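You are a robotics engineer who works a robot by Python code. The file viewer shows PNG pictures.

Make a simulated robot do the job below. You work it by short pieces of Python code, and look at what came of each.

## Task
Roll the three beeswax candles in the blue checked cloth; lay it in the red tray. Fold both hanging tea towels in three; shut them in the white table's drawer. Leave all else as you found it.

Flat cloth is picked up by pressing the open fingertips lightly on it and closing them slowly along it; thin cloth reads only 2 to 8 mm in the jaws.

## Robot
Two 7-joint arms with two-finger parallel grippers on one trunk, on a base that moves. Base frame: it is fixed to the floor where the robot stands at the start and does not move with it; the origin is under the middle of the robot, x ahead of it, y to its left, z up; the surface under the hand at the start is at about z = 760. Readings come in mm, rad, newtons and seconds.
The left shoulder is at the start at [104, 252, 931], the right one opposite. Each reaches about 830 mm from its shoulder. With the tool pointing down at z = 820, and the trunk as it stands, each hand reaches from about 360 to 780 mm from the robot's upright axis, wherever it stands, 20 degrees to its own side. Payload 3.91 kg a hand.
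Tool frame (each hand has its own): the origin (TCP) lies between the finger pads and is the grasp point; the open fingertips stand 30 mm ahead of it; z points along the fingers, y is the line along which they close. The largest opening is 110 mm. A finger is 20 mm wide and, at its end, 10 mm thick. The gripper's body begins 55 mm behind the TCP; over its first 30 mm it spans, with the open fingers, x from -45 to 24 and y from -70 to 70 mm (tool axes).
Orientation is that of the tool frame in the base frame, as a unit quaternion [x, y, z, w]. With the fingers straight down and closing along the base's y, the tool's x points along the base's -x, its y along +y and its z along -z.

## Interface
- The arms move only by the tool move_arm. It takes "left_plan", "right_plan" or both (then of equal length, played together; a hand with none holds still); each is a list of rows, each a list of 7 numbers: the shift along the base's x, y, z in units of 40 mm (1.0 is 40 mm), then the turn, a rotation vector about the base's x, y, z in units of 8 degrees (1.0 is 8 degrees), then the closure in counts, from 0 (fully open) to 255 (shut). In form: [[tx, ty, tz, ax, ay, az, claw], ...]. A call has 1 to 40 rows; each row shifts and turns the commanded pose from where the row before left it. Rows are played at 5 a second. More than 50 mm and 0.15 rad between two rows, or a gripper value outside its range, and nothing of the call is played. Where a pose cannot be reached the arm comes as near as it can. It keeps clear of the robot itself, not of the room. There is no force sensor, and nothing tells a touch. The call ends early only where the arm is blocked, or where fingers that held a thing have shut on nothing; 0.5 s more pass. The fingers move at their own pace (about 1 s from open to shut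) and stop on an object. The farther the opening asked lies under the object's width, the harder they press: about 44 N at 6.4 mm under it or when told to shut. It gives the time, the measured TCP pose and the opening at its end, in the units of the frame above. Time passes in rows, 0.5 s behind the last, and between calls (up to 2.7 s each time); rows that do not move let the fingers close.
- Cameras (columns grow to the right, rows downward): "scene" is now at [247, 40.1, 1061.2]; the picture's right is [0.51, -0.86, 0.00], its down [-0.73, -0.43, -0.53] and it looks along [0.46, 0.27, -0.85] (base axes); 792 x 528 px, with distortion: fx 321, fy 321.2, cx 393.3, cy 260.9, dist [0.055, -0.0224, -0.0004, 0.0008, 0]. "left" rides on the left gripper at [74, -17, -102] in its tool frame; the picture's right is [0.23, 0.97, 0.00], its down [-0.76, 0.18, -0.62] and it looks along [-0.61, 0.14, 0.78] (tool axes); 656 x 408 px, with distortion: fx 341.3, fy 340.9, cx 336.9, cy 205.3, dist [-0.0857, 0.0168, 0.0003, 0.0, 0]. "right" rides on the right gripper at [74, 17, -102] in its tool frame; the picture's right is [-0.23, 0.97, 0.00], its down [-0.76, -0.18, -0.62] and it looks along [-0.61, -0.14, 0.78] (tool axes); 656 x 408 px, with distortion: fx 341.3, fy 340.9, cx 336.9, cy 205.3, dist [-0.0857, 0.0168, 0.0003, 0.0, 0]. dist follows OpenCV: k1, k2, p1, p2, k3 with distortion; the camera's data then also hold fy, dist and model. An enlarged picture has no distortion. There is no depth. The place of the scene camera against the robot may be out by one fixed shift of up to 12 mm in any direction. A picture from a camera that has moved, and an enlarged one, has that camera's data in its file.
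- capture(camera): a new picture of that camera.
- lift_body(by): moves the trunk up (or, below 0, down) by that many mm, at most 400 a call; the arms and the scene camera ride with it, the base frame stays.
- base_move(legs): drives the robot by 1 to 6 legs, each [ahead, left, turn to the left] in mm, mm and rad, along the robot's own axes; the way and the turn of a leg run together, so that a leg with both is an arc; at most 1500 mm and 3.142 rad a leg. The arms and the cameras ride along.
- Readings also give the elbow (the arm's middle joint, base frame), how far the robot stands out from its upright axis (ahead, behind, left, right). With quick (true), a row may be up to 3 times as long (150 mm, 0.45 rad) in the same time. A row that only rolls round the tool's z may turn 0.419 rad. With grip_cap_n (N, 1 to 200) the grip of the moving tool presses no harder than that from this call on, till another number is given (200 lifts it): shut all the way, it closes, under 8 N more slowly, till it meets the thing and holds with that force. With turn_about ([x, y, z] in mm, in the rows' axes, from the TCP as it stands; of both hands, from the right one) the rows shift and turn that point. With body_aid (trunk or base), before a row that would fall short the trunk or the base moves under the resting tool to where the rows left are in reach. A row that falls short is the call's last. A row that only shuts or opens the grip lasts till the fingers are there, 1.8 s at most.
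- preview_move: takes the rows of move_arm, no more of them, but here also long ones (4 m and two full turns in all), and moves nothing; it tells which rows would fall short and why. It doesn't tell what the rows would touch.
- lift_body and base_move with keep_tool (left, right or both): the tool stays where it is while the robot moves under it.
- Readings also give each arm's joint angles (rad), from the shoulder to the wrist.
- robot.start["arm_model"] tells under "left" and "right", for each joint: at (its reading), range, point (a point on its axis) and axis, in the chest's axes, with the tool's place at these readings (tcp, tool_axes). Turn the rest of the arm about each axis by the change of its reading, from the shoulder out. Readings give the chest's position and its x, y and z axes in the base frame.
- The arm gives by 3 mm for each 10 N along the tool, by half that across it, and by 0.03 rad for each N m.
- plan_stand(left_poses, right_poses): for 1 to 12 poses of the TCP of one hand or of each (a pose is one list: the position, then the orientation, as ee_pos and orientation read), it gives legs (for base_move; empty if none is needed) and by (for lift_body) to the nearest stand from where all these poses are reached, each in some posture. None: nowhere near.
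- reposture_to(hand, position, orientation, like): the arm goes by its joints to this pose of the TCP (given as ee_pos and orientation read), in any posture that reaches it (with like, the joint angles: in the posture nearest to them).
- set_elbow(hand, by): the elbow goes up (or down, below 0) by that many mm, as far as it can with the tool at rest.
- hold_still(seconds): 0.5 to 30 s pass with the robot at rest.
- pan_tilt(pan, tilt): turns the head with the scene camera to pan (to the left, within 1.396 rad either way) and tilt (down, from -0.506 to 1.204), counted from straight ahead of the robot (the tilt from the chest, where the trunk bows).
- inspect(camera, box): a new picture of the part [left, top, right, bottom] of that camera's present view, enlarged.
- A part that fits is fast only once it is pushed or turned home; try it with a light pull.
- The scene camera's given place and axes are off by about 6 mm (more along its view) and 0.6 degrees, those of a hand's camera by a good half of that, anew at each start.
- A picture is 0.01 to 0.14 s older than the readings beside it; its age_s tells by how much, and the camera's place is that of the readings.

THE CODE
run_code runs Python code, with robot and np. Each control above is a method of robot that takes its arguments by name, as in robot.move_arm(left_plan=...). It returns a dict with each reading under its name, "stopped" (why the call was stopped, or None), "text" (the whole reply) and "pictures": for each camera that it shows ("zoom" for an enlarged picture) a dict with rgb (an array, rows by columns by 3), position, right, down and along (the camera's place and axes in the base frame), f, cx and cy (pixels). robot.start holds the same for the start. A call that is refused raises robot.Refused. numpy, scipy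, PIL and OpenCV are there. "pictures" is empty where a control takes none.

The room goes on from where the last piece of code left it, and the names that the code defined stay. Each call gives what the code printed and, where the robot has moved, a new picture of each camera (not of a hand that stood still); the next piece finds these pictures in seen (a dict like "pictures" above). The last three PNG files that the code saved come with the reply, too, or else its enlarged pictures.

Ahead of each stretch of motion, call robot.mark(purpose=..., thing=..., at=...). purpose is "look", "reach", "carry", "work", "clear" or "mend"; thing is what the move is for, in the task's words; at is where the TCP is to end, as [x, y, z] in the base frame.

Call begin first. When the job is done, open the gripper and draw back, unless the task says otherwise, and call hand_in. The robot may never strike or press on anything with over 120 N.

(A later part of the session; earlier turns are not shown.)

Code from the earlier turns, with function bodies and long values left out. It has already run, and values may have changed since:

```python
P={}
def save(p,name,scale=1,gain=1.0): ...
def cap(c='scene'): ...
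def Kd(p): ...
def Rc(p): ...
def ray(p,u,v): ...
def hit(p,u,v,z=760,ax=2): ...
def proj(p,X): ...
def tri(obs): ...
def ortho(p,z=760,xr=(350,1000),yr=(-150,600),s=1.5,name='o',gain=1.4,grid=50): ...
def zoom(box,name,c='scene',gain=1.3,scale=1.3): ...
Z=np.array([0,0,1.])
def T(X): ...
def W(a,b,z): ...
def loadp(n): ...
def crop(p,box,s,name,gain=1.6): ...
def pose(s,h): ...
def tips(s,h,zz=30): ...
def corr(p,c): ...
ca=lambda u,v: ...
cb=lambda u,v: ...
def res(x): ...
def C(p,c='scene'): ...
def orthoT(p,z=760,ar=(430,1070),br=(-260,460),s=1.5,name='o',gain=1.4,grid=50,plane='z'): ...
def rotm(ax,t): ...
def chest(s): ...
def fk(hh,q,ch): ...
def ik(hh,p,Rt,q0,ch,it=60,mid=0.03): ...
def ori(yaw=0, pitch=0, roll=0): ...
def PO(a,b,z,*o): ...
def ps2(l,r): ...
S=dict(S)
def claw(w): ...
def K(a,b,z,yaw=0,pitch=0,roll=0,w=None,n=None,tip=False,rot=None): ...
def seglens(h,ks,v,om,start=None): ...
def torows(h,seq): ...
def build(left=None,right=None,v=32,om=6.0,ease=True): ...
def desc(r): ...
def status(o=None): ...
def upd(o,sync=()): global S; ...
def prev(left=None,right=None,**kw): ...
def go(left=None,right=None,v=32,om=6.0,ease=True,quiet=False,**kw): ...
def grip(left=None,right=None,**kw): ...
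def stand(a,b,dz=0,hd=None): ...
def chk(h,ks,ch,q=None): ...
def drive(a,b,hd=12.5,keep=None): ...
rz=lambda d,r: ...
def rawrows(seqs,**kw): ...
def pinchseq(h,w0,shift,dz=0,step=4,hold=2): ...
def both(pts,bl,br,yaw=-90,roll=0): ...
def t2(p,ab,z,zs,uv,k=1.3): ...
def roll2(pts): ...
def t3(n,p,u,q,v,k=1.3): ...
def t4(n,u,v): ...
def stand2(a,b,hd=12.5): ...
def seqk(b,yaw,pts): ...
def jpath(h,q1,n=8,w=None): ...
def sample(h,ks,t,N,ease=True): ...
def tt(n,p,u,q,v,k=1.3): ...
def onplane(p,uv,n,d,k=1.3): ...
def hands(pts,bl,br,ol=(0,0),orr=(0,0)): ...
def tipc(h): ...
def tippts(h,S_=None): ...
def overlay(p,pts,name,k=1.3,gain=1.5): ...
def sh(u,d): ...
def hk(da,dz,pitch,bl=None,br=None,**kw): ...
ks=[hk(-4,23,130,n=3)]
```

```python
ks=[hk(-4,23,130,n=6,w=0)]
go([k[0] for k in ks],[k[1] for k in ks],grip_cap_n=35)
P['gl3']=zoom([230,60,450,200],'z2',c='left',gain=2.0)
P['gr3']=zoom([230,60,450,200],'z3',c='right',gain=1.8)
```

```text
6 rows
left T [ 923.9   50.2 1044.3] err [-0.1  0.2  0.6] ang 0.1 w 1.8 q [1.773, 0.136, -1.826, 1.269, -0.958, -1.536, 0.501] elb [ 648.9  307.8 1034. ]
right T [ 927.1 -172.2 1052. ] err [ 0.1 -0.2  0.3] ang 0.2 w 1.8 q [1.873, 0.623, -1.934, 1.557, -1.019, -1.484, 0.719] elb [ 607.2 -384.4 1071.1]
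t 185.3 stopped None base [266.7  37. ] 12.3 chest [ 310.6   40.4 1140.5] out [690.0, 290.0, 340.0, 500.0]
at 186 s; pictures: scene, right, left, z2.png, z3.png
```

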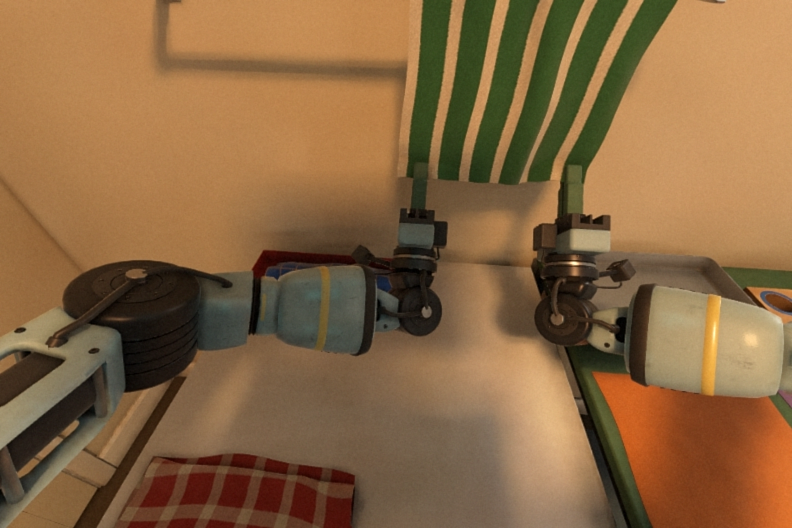

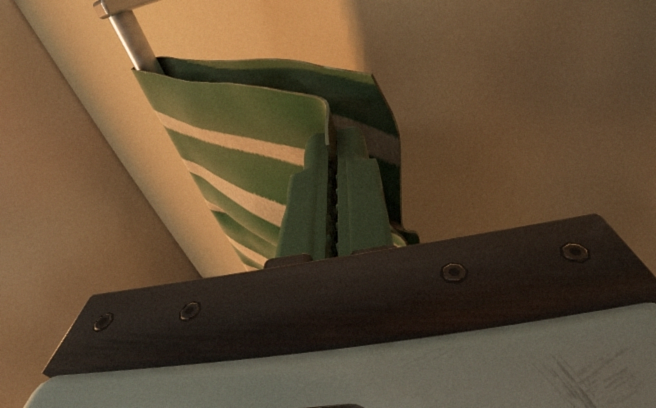

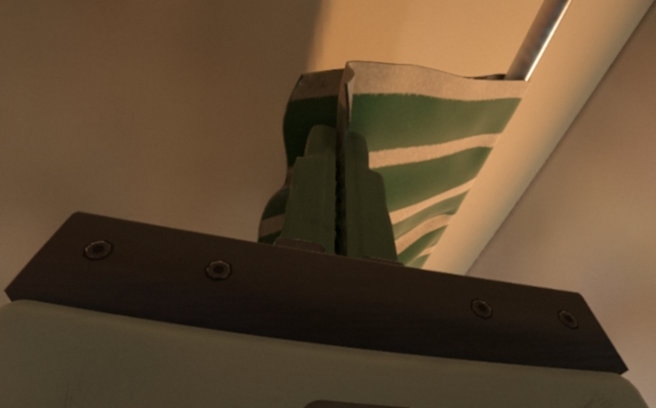

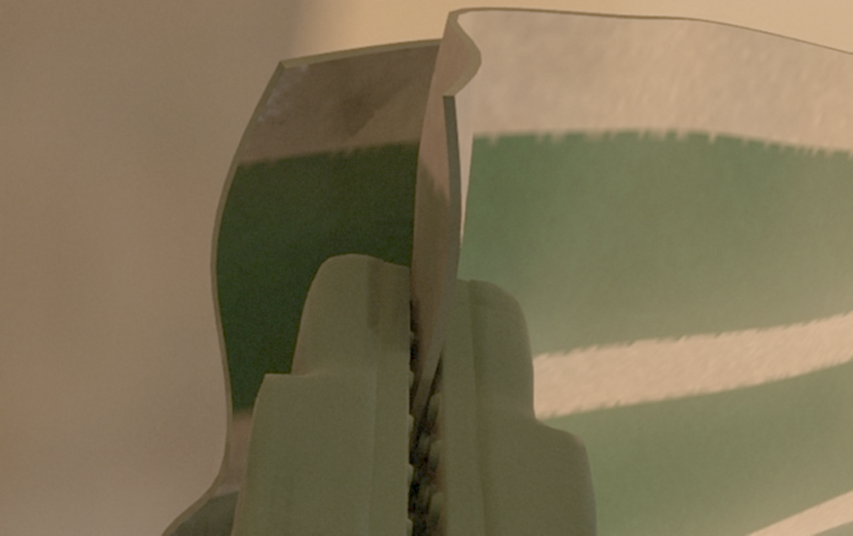

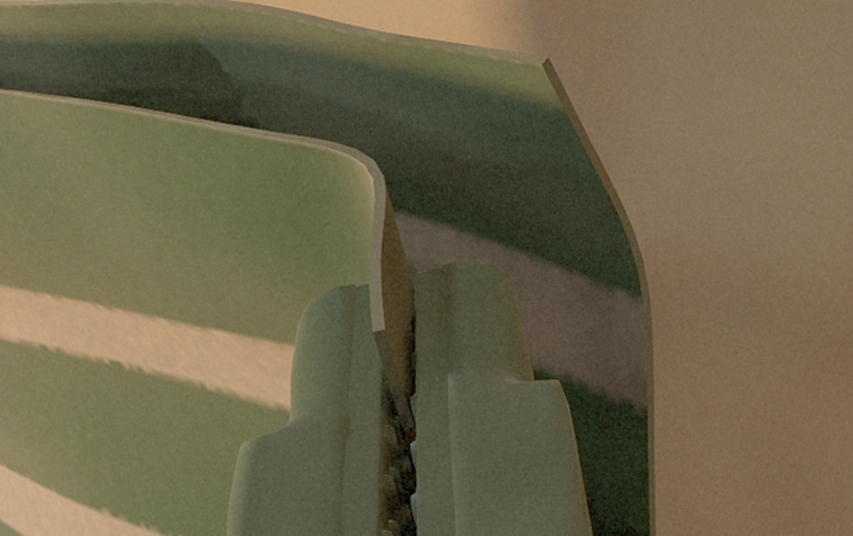

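```python
robot.mark(purpose='carry',thing='green tea towel',at=list(W(462,-65,1134)))
l=[K(910,49,1092,-90,114,tip=True),K(862,48,1135,-90,92,tip=True)]
r=[K(912,-175,1097,90,114,tip=True),K(863,-178,1138,90,92,tip=True)]
print(prev(l,r))
go(l,r,v=24,om=7)
```

```text
7 rows: every row is in reach
None
6 rows
left T [ 831.3   48.  1133.6] err [-0.7  0.  -0.4] ang 0.4 w 1.8 q [1.936, 0.284, -1.473, 2.005, -0.122, -1.707, -0.115] elb [ 655.6  355.5 1096.9]
right T [ 832.4 -177.9 1137.6] err [-0.6  0.1  0.6] ang 0.3 w 1.8 q [2.241, 0.958, -1.785, 2.302, -0.017, -1.328, 0.129] elb [ 539.6 -467.8 1165.1]
t 187.4 stopped None base [266.8  37.1] 12.3 chest [ 310.9   40.6 1139.6] out [600.0, 290.0, 370.0, 580.0]
at 187 s; pictures: scene, right, left
```

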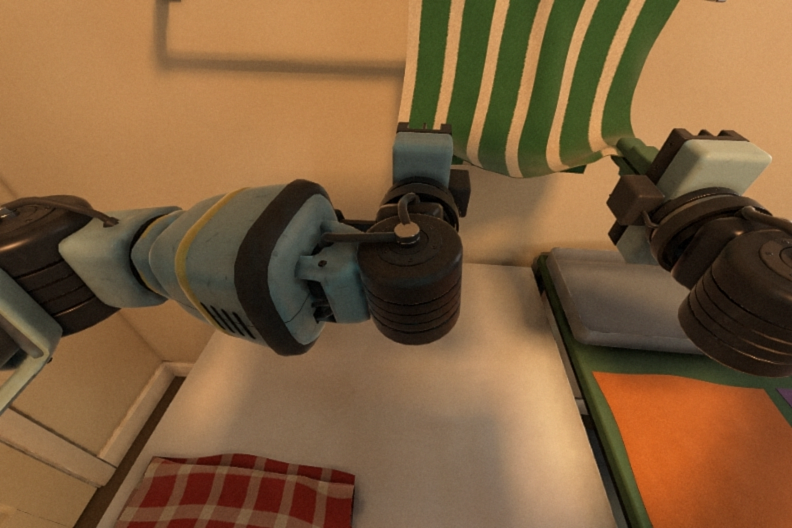

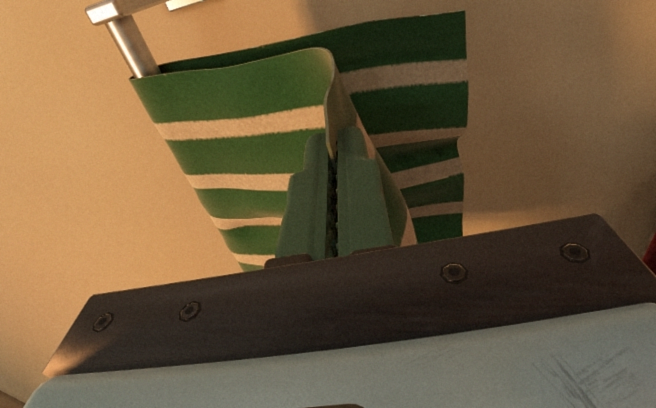

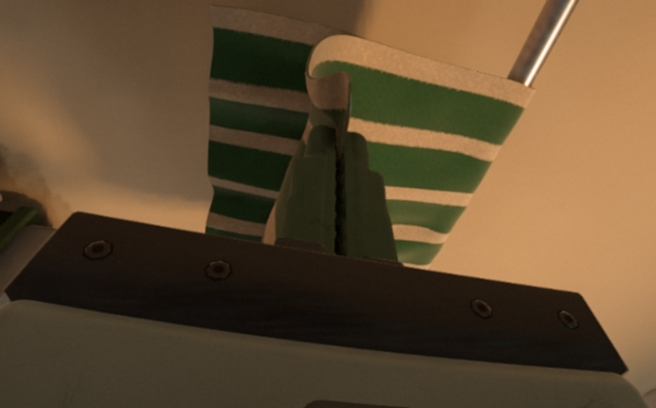

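```python
o=drive(-102,38)
P['g1']=cap('scene')
orthoT(P['g1'],z=760,ar=(400,900),br=(-300,200),s=2,name='o')
```

```text
left T [ 462.1   52.1 1134.5] err [-369.9    4.1    0.5] ang 0.3 w 1.8 q [1.937, 0.284, -1.473, 2.004, -0.122, -1.705, -0.113] elb [ 284.4  358.9 1096.9]
right T [ 464.5 -174.  1137.4] err [-368.6    4.     0.4] ang 0.7 w 1.8 q [2.239, 0.956, -1.785, 2.3, -0.023, -1.328, 0.131] elb [ 173.3 -465.7 1165.2]
t 190.4 stopped None base [-105.7   42.2] 12.5 chest [ -59.    41.  1139.5] out [600.0, 290.0, 370.0, 580.0]
at 191 s; pictures: scene, right, left, o.png
```

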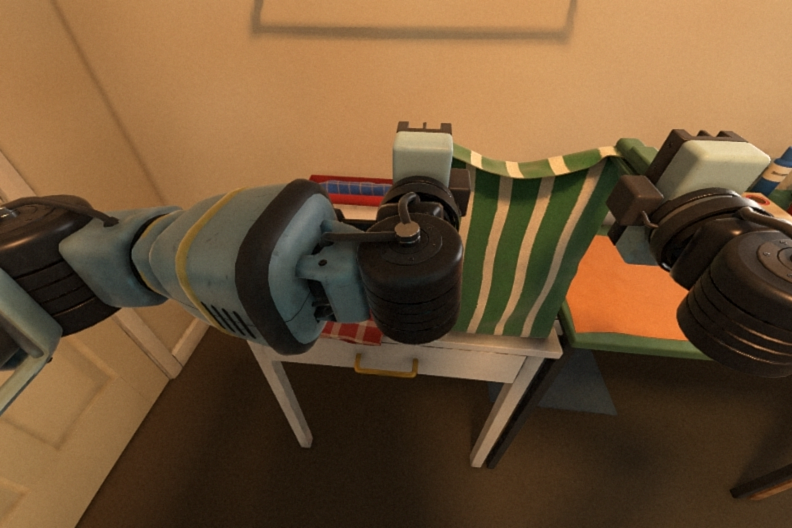

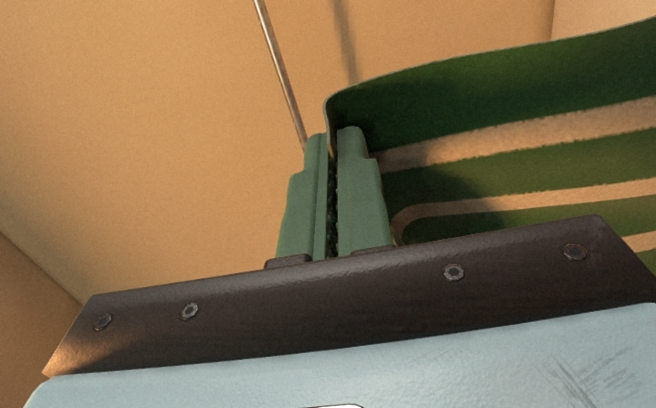

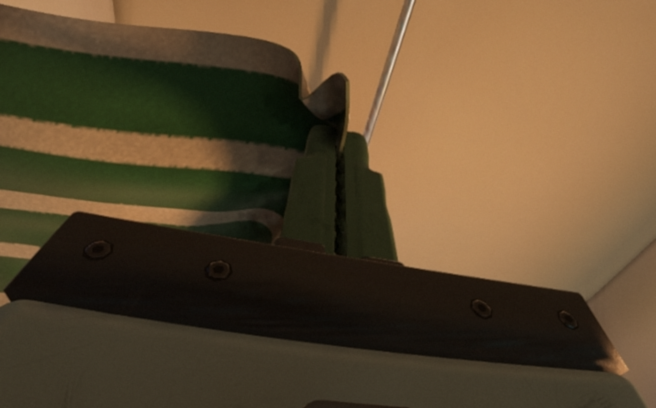

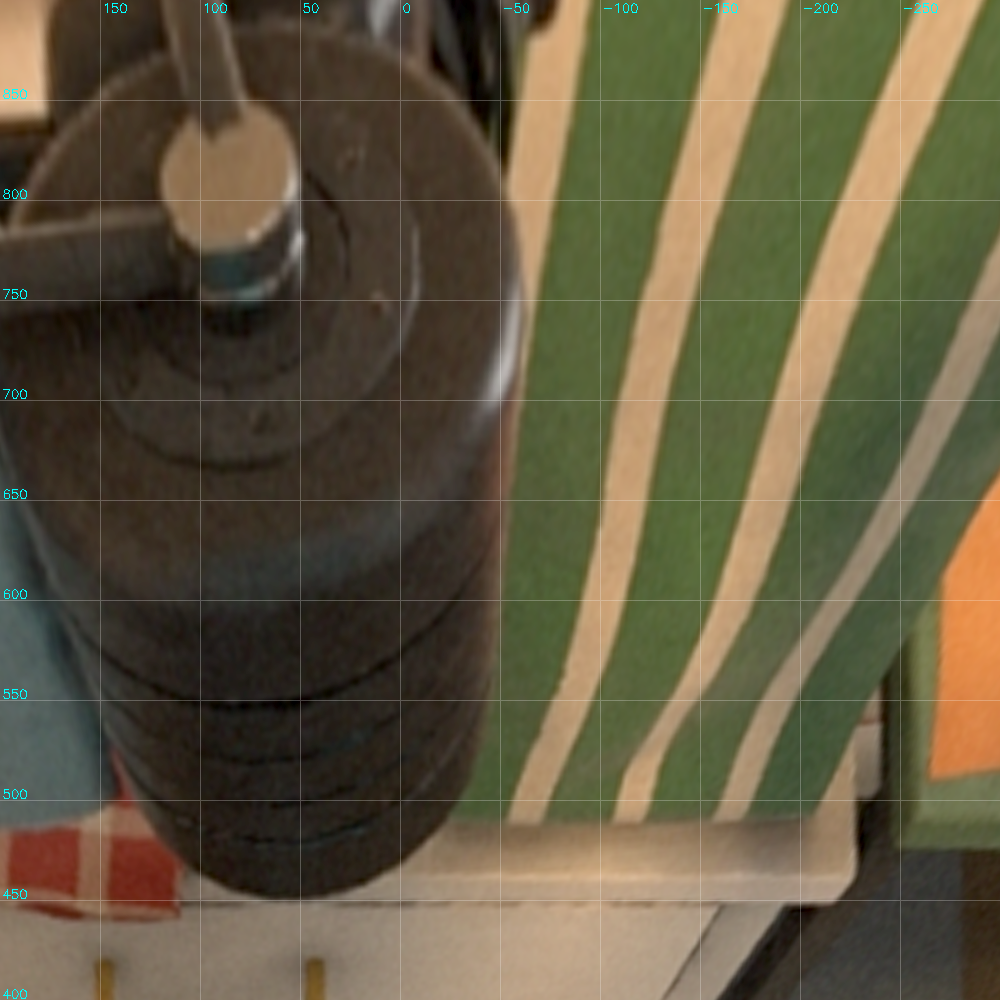

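```python
robot.mark(purpose='work',thing='green tea towel',at=list(W(464,-63,1146)))
l,r=hands([(491,1133,62)],53,-178)
r=[K(492,-178,1136,90,62,tip=True)]
print(prev(l,r))
go(l,r,v=24,om=7)
P['g2l']=cap('left'); P['g2r']=cap('right'); P['g2']=cap('scene')
```

```text
6 rows: every row is in reach
None
5 rows
left T [ 464.5   53.1 1146.8] err [-0.   0.1 -0.3] ang 0.3 w 1.8 q [1.967, 0.213, -1.164, 1.874, 0.473, -1.819, -0.316] elb [ 288.9  337.4 1115.9]
right T [ 465.8 -177.7 1150. ] err [ 0.3  0.3 -0.1] ang 0.2 w 1.8 q [2.452, 0.92, -1.681, 2.154, 0.846, -1.293, -0.208] elb [ 169.2 -457.6 1216.8]
t 192.2 stopped None base [-106.    42.1] 12.6 chest [ -58.8   41.  1140. ] out [600.0, 290.0, 360.0, 560.0]
at 193 s; pictures: scene, right, left
```

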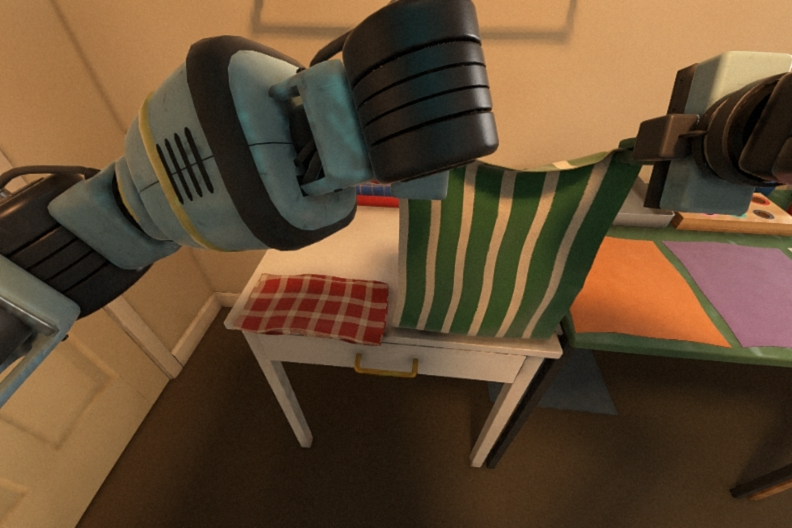

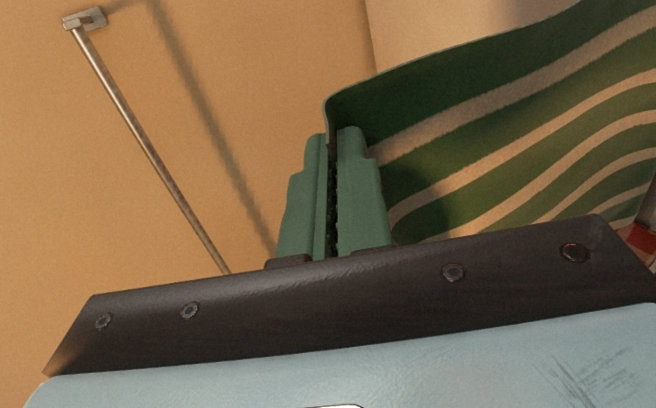

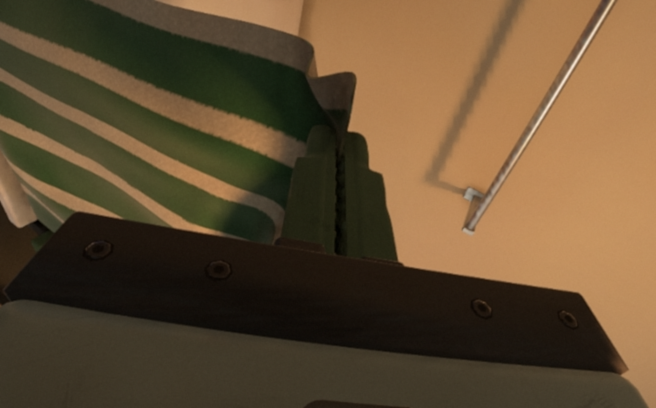

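```python
P['z1']=zoom([350,250,490,345],'z1',gain=1.6)
P['z2']=zoom([480,260,620,355],'z2',gain=1.6)
orthoT(P['g2'],z=760,ar=(400,750),br=(-300,200),s=2,name='o')
```

```text
at 193 s; pictures: z1.png, z2.png, o.png
```

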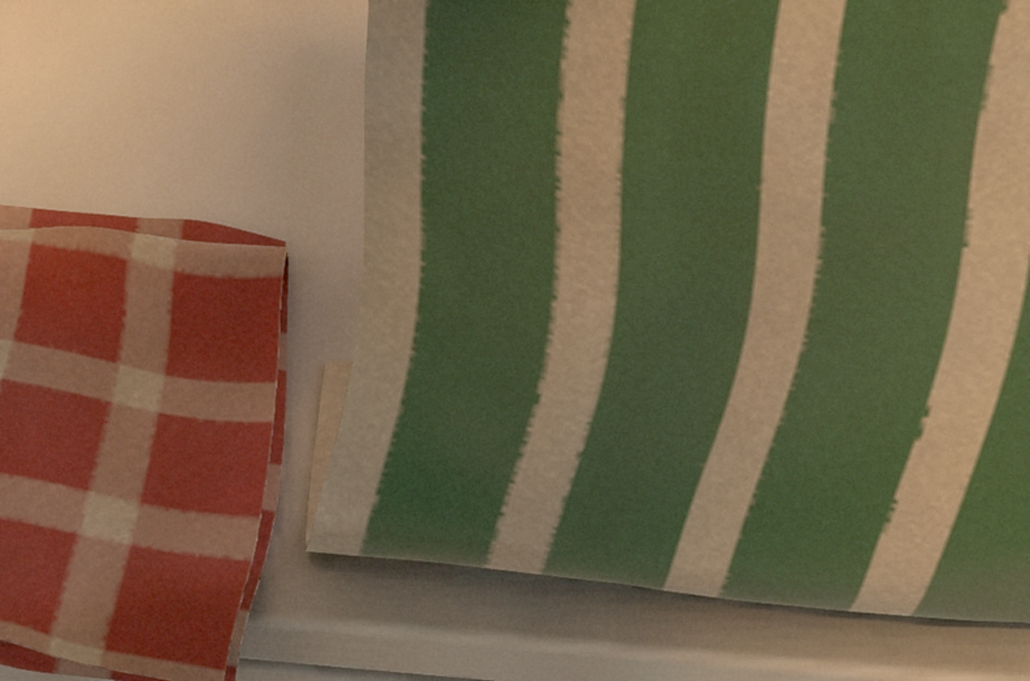

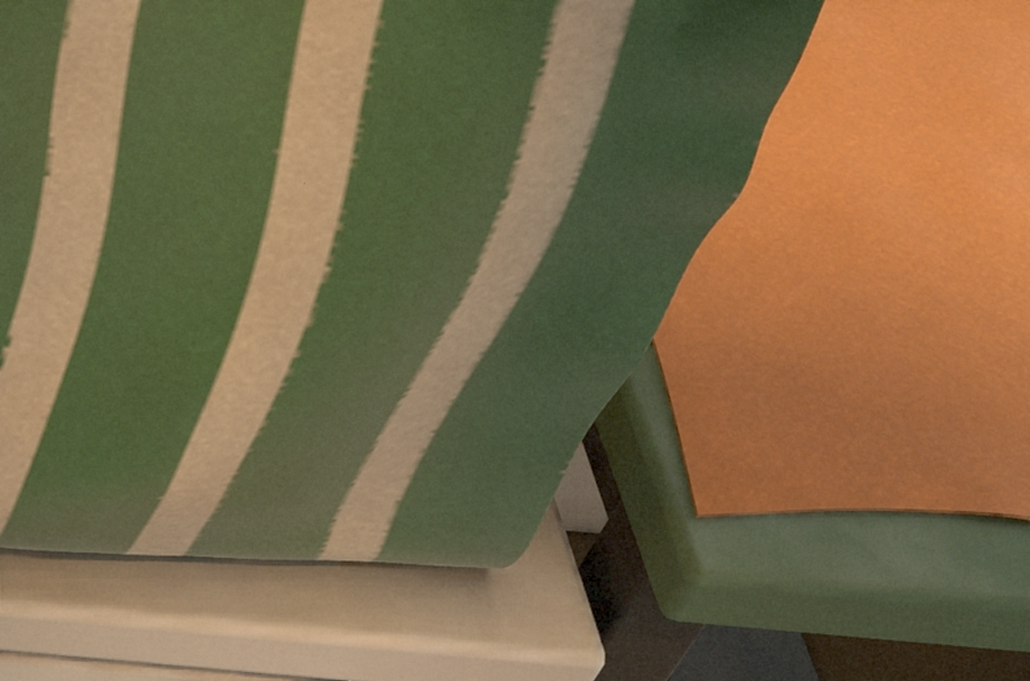

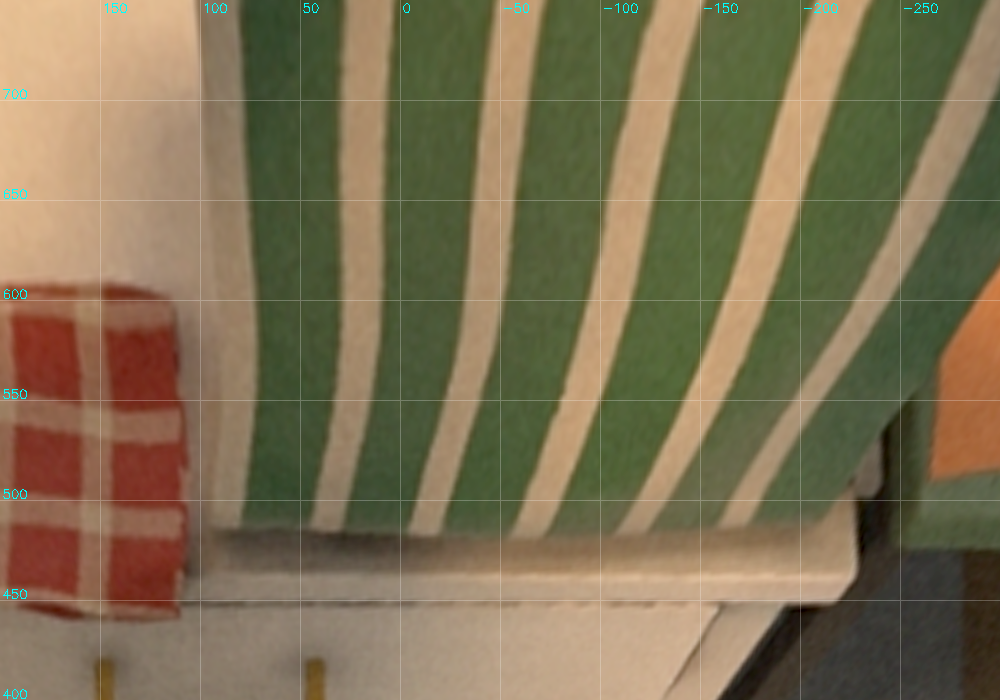

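```python
print(T(onplane(P['z1'],(326,362),Z,761)).round(), T(onplane(P['z1'],(307,551),Z,765)).round())
robot.mark(purpose='mend',thing='green tea towel',at=list(W(575,-66,1238)))
def hh(pts,bl,br,dzr=3):
    L=[];R=[]
    for p in pts:
        kw=p[3] if len(p)>3 else {}
        L.append(K(p[0],bl,p[1],-90,p[2],tip=True,**kw)); R.append(K(p[0]+1,br,p[1]+dzr,90,p[2],tip=True,**kw))
    return L,R
l,r=hh([(545,1190,70),(580,1226,76),(605,1228,78)],49,-182)
ch=chest(S)
chk('left',l,ch); chk('right',r,ch)
print(prev(l,r))
```

```text
[552.  96. 761.] [481.  94. 765.]
left [ 516.8   49.  1200.3] e 0.0 0.00 [ 2.06  0.19 -1.18  1.68  0.41 -1.64 -0.39] elb [ 290.   330.1 1147.3]
left [ 550.9   49.  1233.3] e 0.0 0.00 [ 2.11  0.17 -1.19  1.56  0.35 -1.51 -0.42] elb [ 289.6  323.9 1161.8]
left [ 575.7   49.  1234.2] e 0.0 0.00 [ 2.11  0.16 -1.21  1.47  0.31 -1.42 -0.42] elb [ 290.1  318.4 1160.9]
right [ 517.8 -182.  1203.3] e 0.0 0.00 [ 2.43  0.86 -1.61  1.97  0.76 -1.21 -0.29] elb [ 183.  -443.5 1218.3]
right [ 551.9 -182.  1236.3] e 0.0 0.00 [ 2.39  0.81 -1.56  1.84  0.67 -1.14 -0.33] elb [ 196.6 -430.5 1216.5]
right [ 576.7 -182.  1237.2] e 0.0 0.00 [ 2.34  0.77 -1.53  1.75  0.61 -1.09 -0.35] elb [ 208.  -420.9 1207.5]
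5 rows: every row is in reach
None
at 193 s; pictures: scene
```

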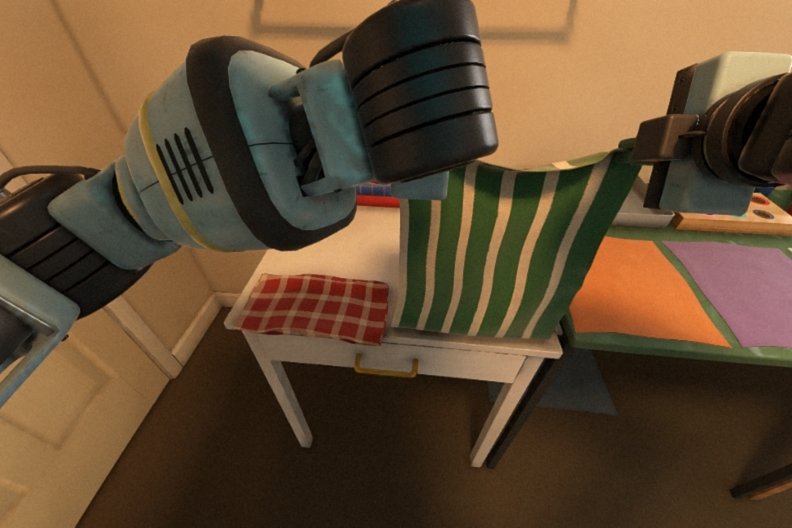

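```python
go(l,r,v=22,om=6)
P['g3']=cap('scene')
P['z1']=zoom([370,220,600,350],'z1',gain=1.6)
orthoT(P['g3'],z=760,ar=(400,750),br=(-300,200),s=2,name='o')
```

```text
7 rows
left T [ 575.6   49.2 1234.2] err [-0.1  0.2 -0. ] ang 0.4 w 1.8 q [2.101, 0.152, -1.194, 1.463, 0.307, -1.429, -0.433] elb [ 290.4  316.7 1158. ]
right T [ 576.6 -181.3 1237.1] err [-0.   0.7 -0.1] ang 0.2 w 1.8 q [2.436, 0.77, -1.648, 1.751, 0.639, -1.049, -0.293] elb [ 201.8 -420.8 1225.9]
t 195.0 stopped None base [-106.1   42.2] 12.6 chest [ -58.6   41.  1138.7] out [710.0, 290.0, 340.0, 530.0]
at 195 s; pictures: scene, right, left, z1.png, o.png
```

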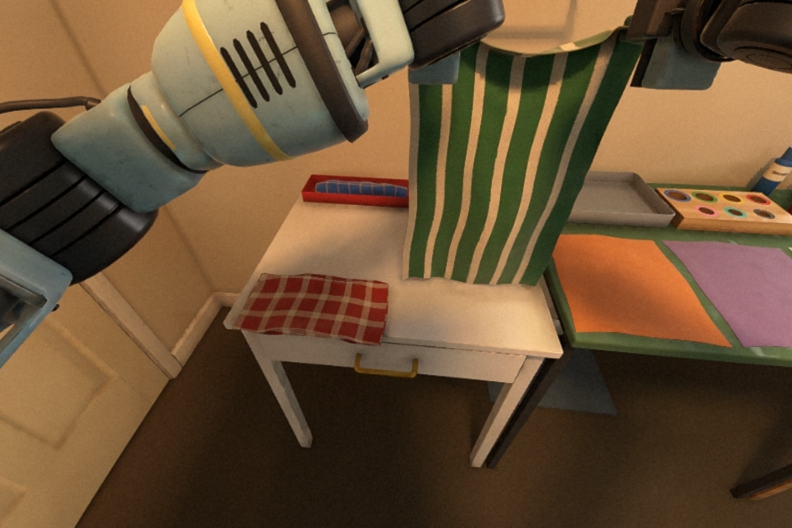

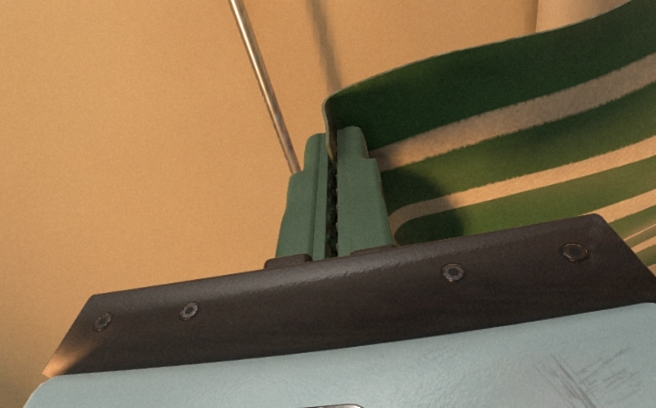

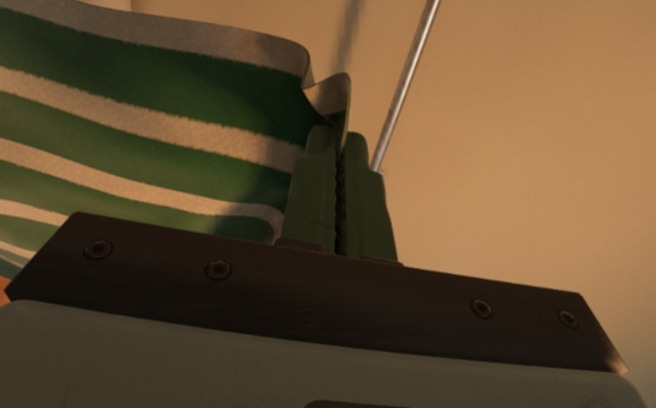

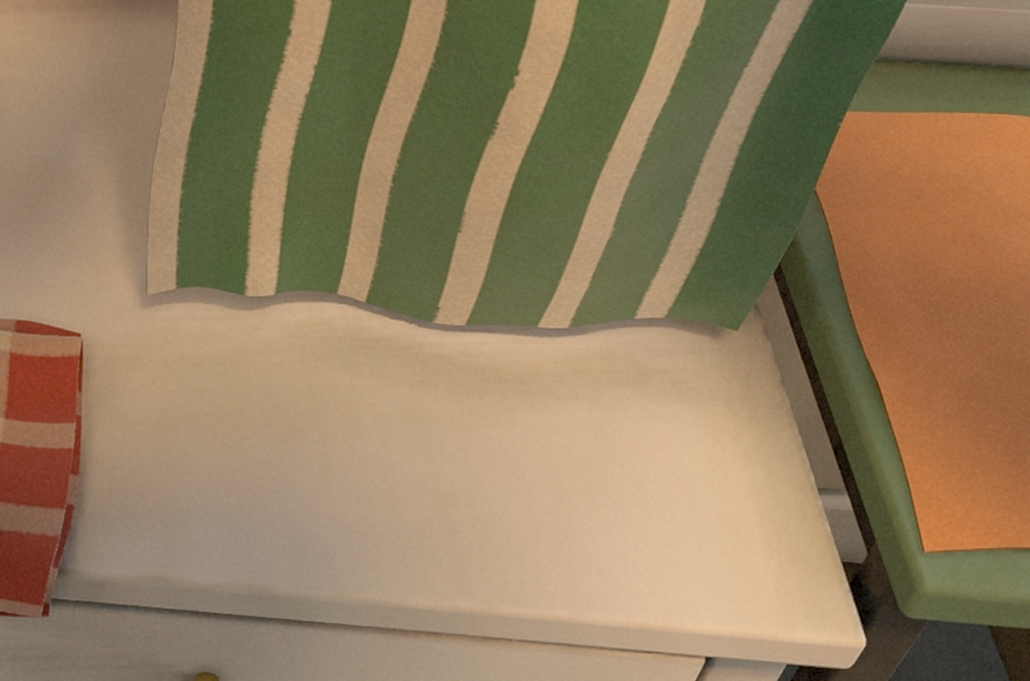

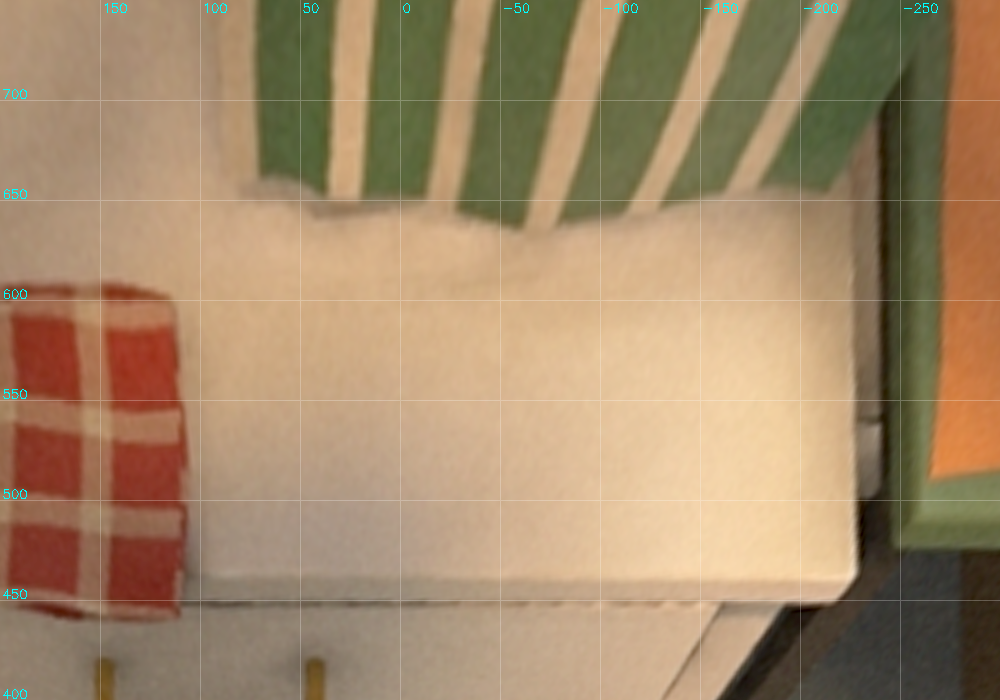

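```python
P['g3']=cap('scene')
P['z1']=zoom([370,220,600,350],'z1',gain=1.6)
orthoT(P['g3'],z=760,ar=(400,750),br=(-300,200),s=2,name='o')
```

```text
at 198 s; pictures: z1.png, o.png
```

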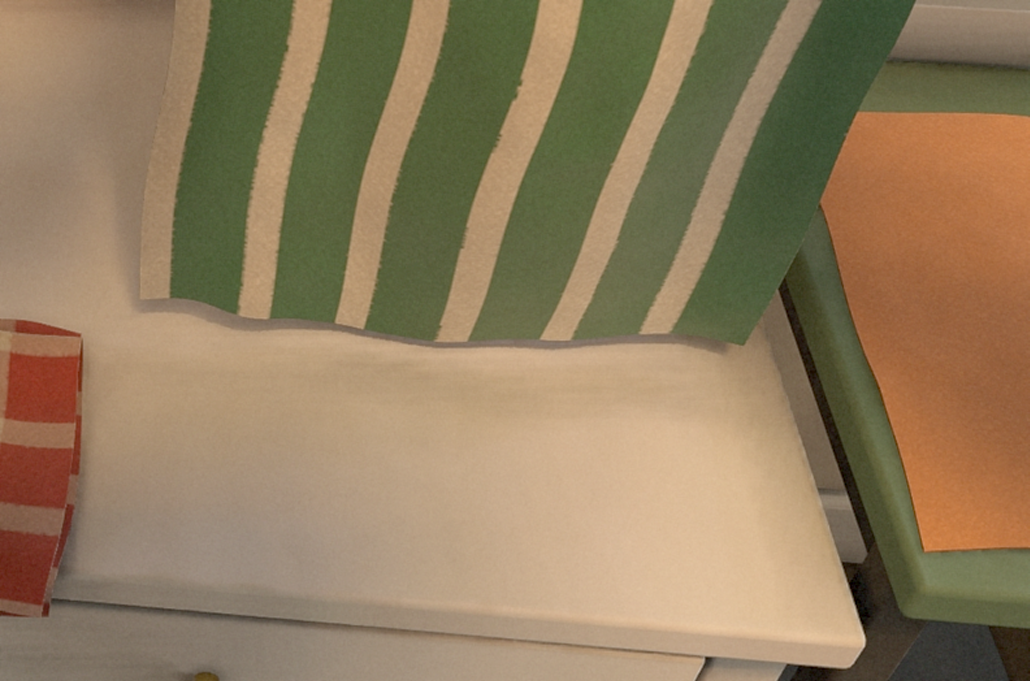

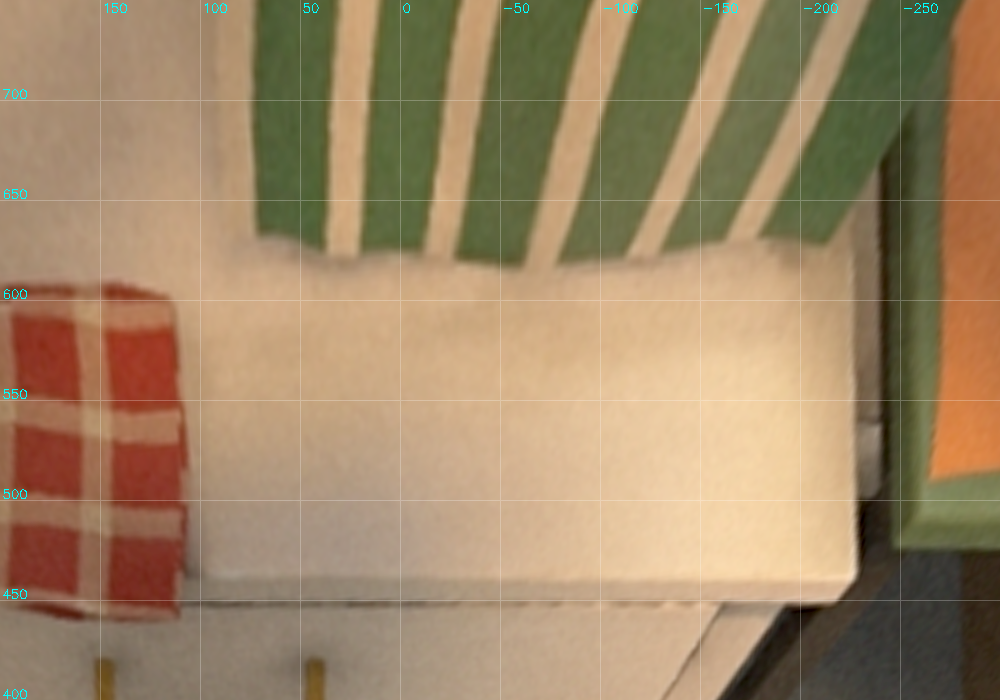

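```python
robot.mark(purpose='work',thing='green tea towel',at=list(W(430,-66,1113)))
l,r=hh([(592,1221,76,dict(n=2)),(562,1196,72),(524,1166,66),(486,1135,60),(452,1097,52)],50,-181)
ch=chest(S); chk('left',l,ch); chk('right',r,ch)
go(l,r,v=20,om=6)
P['g4']=cap('scene')
P['z1']=zoom([350,240,600,380],'z1',gain=1.6)
orthoT(P['g4'],z=760,ar=(400,750),br=(-300,200),s=2,name='o')
```

```text
left [ 562.9   50.  1228.3] e 0.0 0.00 [ 2.1   0.17 -1.19  1.52  0.33 -1.48 -0.43] elb [ 290.4  321.3 1156.3]
left [ 533.5   50.  1205.3] e 0.0 0.00 [ 2.07  0.19 -1.19  1.63  0.38 -1.58 -0.4 ] elb [ 290.2  328.9 1147.6]
left [ 496.6   50.  1178.2] e 0.0 0.00 [ 2.05  0.2  -1.18  1.75  0.47 -1.71 -0.35] elb [ 289.9  334.2 1139.7]
left [ 460.   50. 1150.] e 0.0 0.00 [ 2.03  0.21 -1.19  1.86  0.56 -1.82 -0.28] elb [ 289.7  337.6 1132.9]
left [ 428.4   50.  1115.5] e 0.0 0.00 [ 2.    0.22 -1.21  1.93  0.69 -1.89 -0.2 ] elb [ 289.4  339.3 1125.3]
right [ 563.9 -181.  1231.3] e 0.0 0.00 [ 2.41  0.79 -1.6   1.8   0.67 -1.1  -0.32] elb [ 200.  -425.3 1219.1]
right [ 534.5 -181.  1208.3] e 0.0 0.00 [ 2.38  0.84 -1.57  1.91  0.71 -1.19 -0.32] elb [ 192.  -437.6 1209.5]
right [ 497.6 -181.  1181.2] e 0.0 0.00 [ 2.36  0.89 -1.53  2.04  0.8  -1.29 -0.31] elb [ 182.5 -449.4 1201.7]
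right [ 461. -181. 1153.] e 0.0 0.00 [ 2.33  0.93 -1.51  2.15  0.88 -1.37 -0.29] elb [ 174.1 -459.2 1193.9]
right [ 429.4 -181.  1118.5] e 0.0 0.00 [ 2.3   0.96 -1.49  2.22  0.99 -1.44 -0.28] elb [ 169.4 -465.  1185.8]
11 rows
left T [ 427.8   50.  1115.3] err [-0.6  0.  -0.2] ang 0.2 w 1.8 q [1.995, 0.218, -1.208, 1.929, 0.684, -1.894, -0.197] elb [ 289.2  338.4 1125.1]
right T [ 429.2 -181.4 1118.1] err [-0.1 -0.4 -0.4] ang 0.1 w 1.8 q [2.466, 0.955, -1.691, 2.225, 1.019, -1.353, -0.216] elb [ 159.2 -464.4 1215.9]
t 200.9 stopped None base [-106.    42.1] 12.6 chest [ -58.8   41.1 1140.6] out [560.0, 290.0, 360.0, 570.0]
at 201 s; pictures: scene, right, left, z1.png, o.png
```

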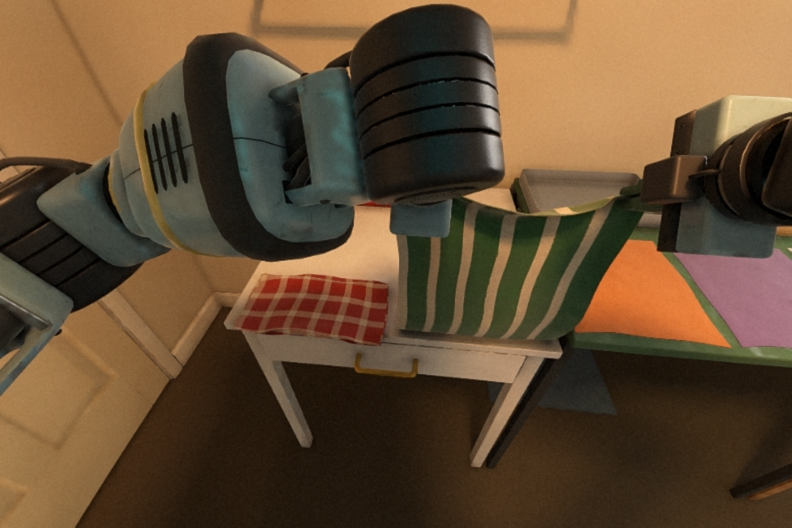

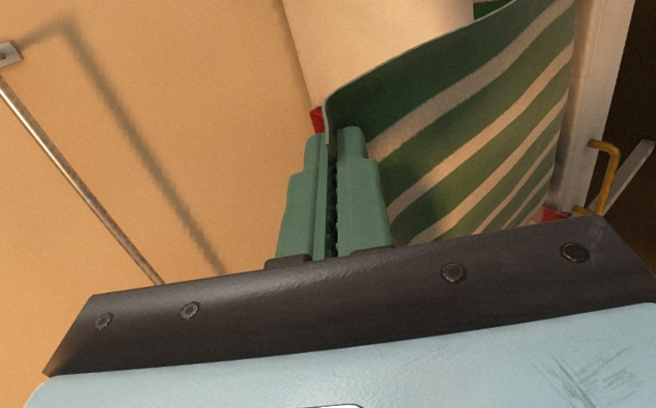

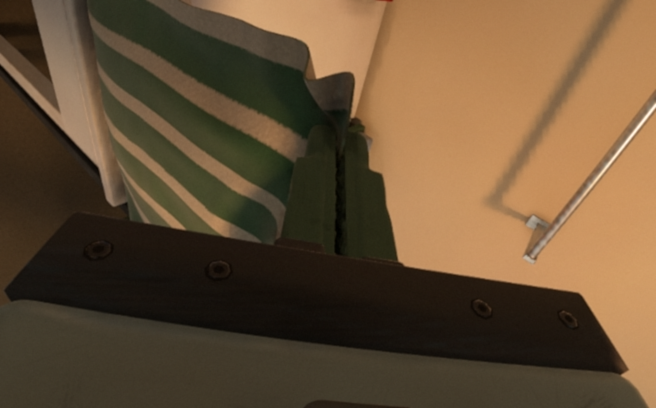

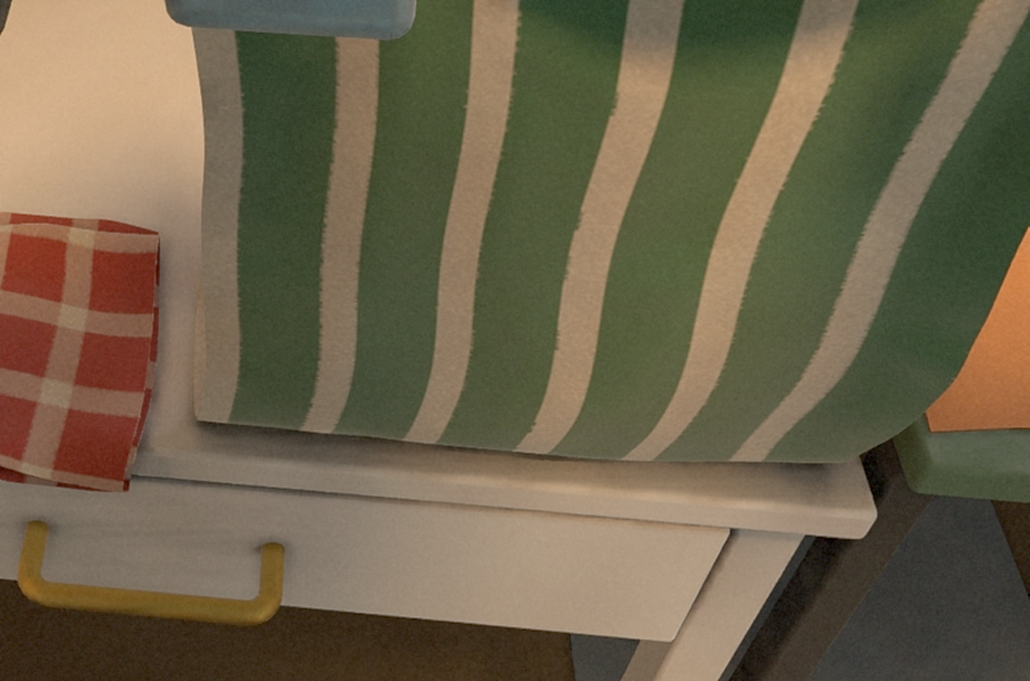

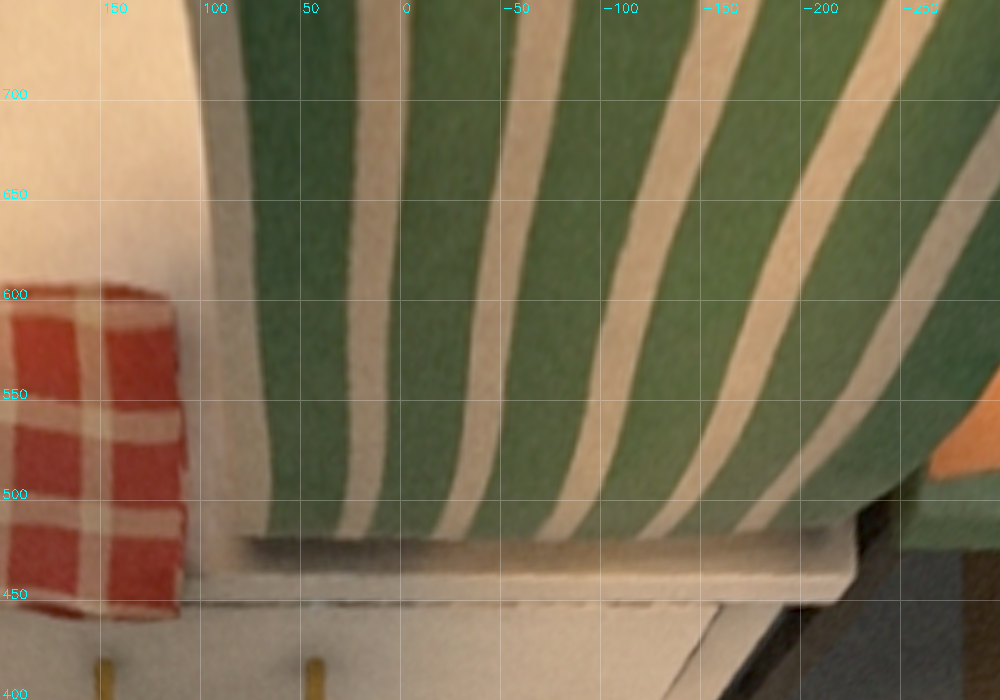

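```python
P['z3']=zoom([440,0,640,125],'z3',c='right',gain=1.8)
pr=C(cap('right'),'right')
for uv in ((473,2),(474,18),(595,5),(590,60),(572,5)):
    print(uv,T(hit(pr,uv[0],uv[1],761)).round())
orthoT(cap('right'),z=761,ar=(400,750),br=(-300,200),s=2,name='o')
```

```text
(473, 2) [ 617. -162.  761.]
(474, 18) [ 616. -144.  761.]
(595, 5) [ 480. -158.  761.]
(590, 60) [ 476. -105.  761.]
(572, 5) [ 502. -158.  761.]
at 202 s; pictures: z3.png, o.png
```

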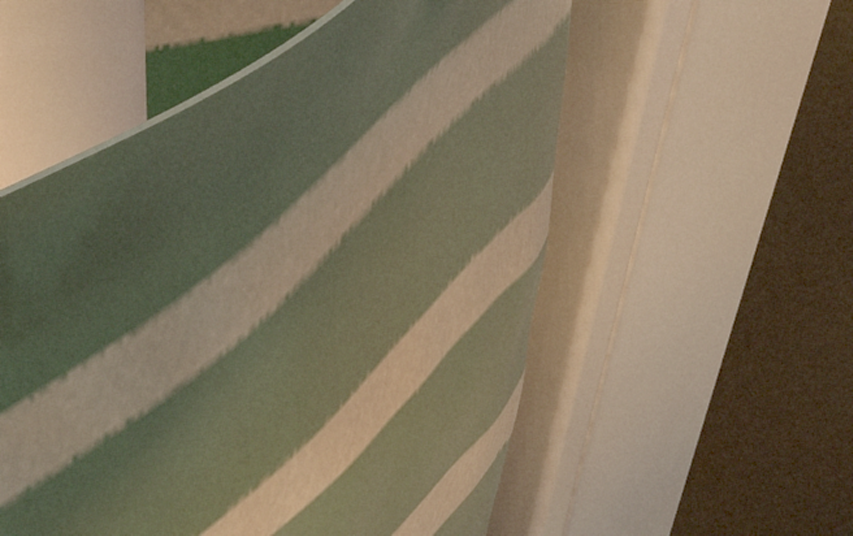

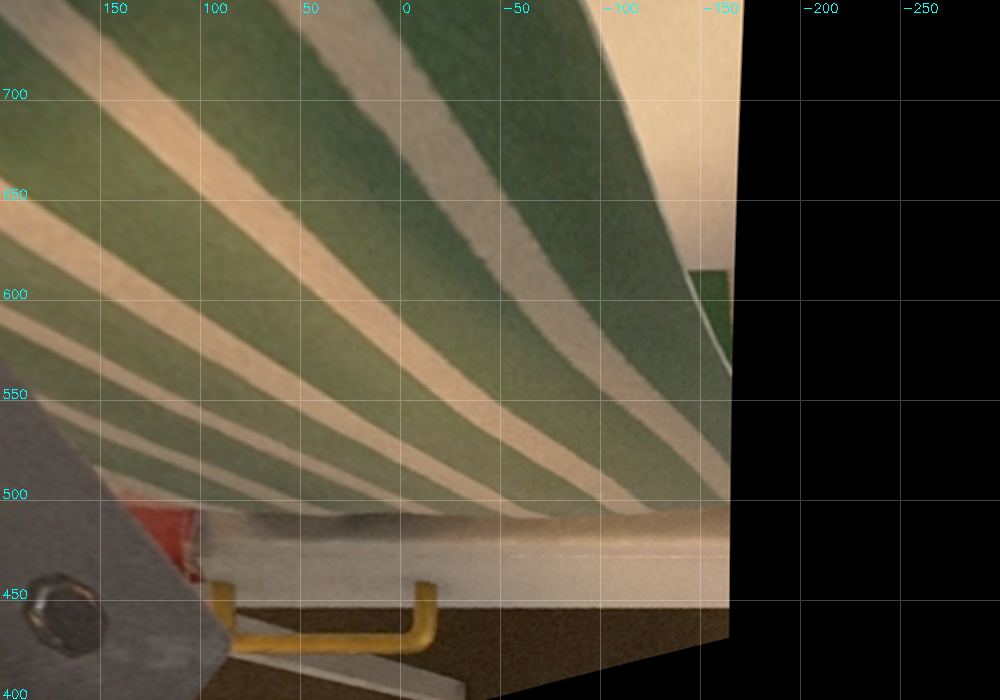

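```python
robot.mark(purpose='work',thing='green tea towel',at=list(W(595,-65,934)))
l,r=hh([(446,1066,48),(446,1048,47),(465,1033,46),(530,970,44),(596,910,43),(615,910,43)],50,-181,dzr=2)
chk('left',l,ch); chk('right',r,ch)
go(l,r,v=20,om=6)
P['g5']=cap('scene')
orthoT(P['g5'],z=762,ar=(400,750),br=(-300,200),s=2,name='o')
orthoT(cap('right'),z=762,ar=(400,750),br=(-300,200),s=2,name='o2')
orthoT(cap('left'),z=762,ar=(400,750),br=(-300,200),s=2,name='o3')
```

```text
left [ 423.7   50.  1086.1] e 0.0 0.00 [ 1.99  0.24 -1.25  1.93  0.75 -1.86 -0.15] elb [ 288.6  344.1 1119.7]
left [ 424.1   50.  1068.5] e 0.0 0.00 [ 2.    0.25 -1.31  1.94  0.77 -1.82 -0.11] elb [ 287.8  348.9 1121. ]
left [ 443.4   50.  1053.8] e 0.0 0.00 [ 2.01  0.26 -1.36  1.87  0.78 -1.74 -0.13] elb [ 287.4  351.5 1122.4]
left [509.2  50.  991.6] e 0.0 0.00 [ 1.94  0.24 -1.43  1.62  0.72 -1.52 -0.22] elb [ 287.1  343.5 1096.3]
left [575.5  50.  931.9] e 0.0 0.00 [ 1.87  0.15 -1.47  1.29  0.68 -1.28 -0.35] elb [ 286.9  314.5 1071.8]
left [594.5  50.  931.9] e 0.0 0.00 [ 1.87  0.12 -1.46  1.18  0.69 -1.24 -0.4 ] elb [ 287.7  302.7 1073.1]
right [ 424.7 -181.  1088.1] e 0.0 0.00 [ 2.39  0.96 -1.67  2.23  1.03 -1.36 -0.22] elb [ 164.7 -465.5 1199.6]
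right [ 425.1 -181.  1070.5] e 0.0 0.00 [ 2.33  0.96 -1.65  2.23  1.   -1.37 -0.22] elb [ 167.9 -465.9 1187.6]
right [ 444.4 -181.  1055.8] e 0.0 0.00 [ 2.28  0.93 -1.64  2.16  0.97 -1.34 -0.25] elb [ 177.  -460.4 1177.2]
right [ 510.2 -181.   993.6] e 0.0 0.00 [ 2.13  0.83 -1.67  1.91  0.89 -1.19 -0.33] elb [ 205.8 -436.5 1146.8]
right [ 576.5 -181.   933.9] e 0.0 0.00 [ 2.01  0.7  -1.68  1.59  0.86 -1.03 -0.43] elb [ 234.5 -400.8 1115.4]
right [ 595.5 -181.   933.9] e 0.0 0.00 [ 1.99  0.66 -1.65  1.5   0.88 -1.   -0.49] elb [ 241.6 -389.6 1111. ]
14 rows
left T [595.2  50.9 931.5] err [ 0.7  0.9 -0.4] ang 0.3 w 1.8 q [1.836, 0.112, -1.408, 1.18, 0.658, -1.255, -0.429] elb [ 286.2  302.1 1064.9]
right T [ 595.5 -180.2  934.2] err [-0.   0.8  0.3] ang 0.2 w 1.8 q [2.108, 0.639, -1.834, 1.496, 0.944, -0.923, -0.414] elb [ 244.6 -385.1 1138.9]
t 205.6 stopped None base [-106.    42.1] 12.6 chest [ -58.6   41.2 1139.3] out [730.0, 290.0, 330.0, 500.0]
at 206 s; pictures: scene, right, left, o.png, o2.png, o3.png
```

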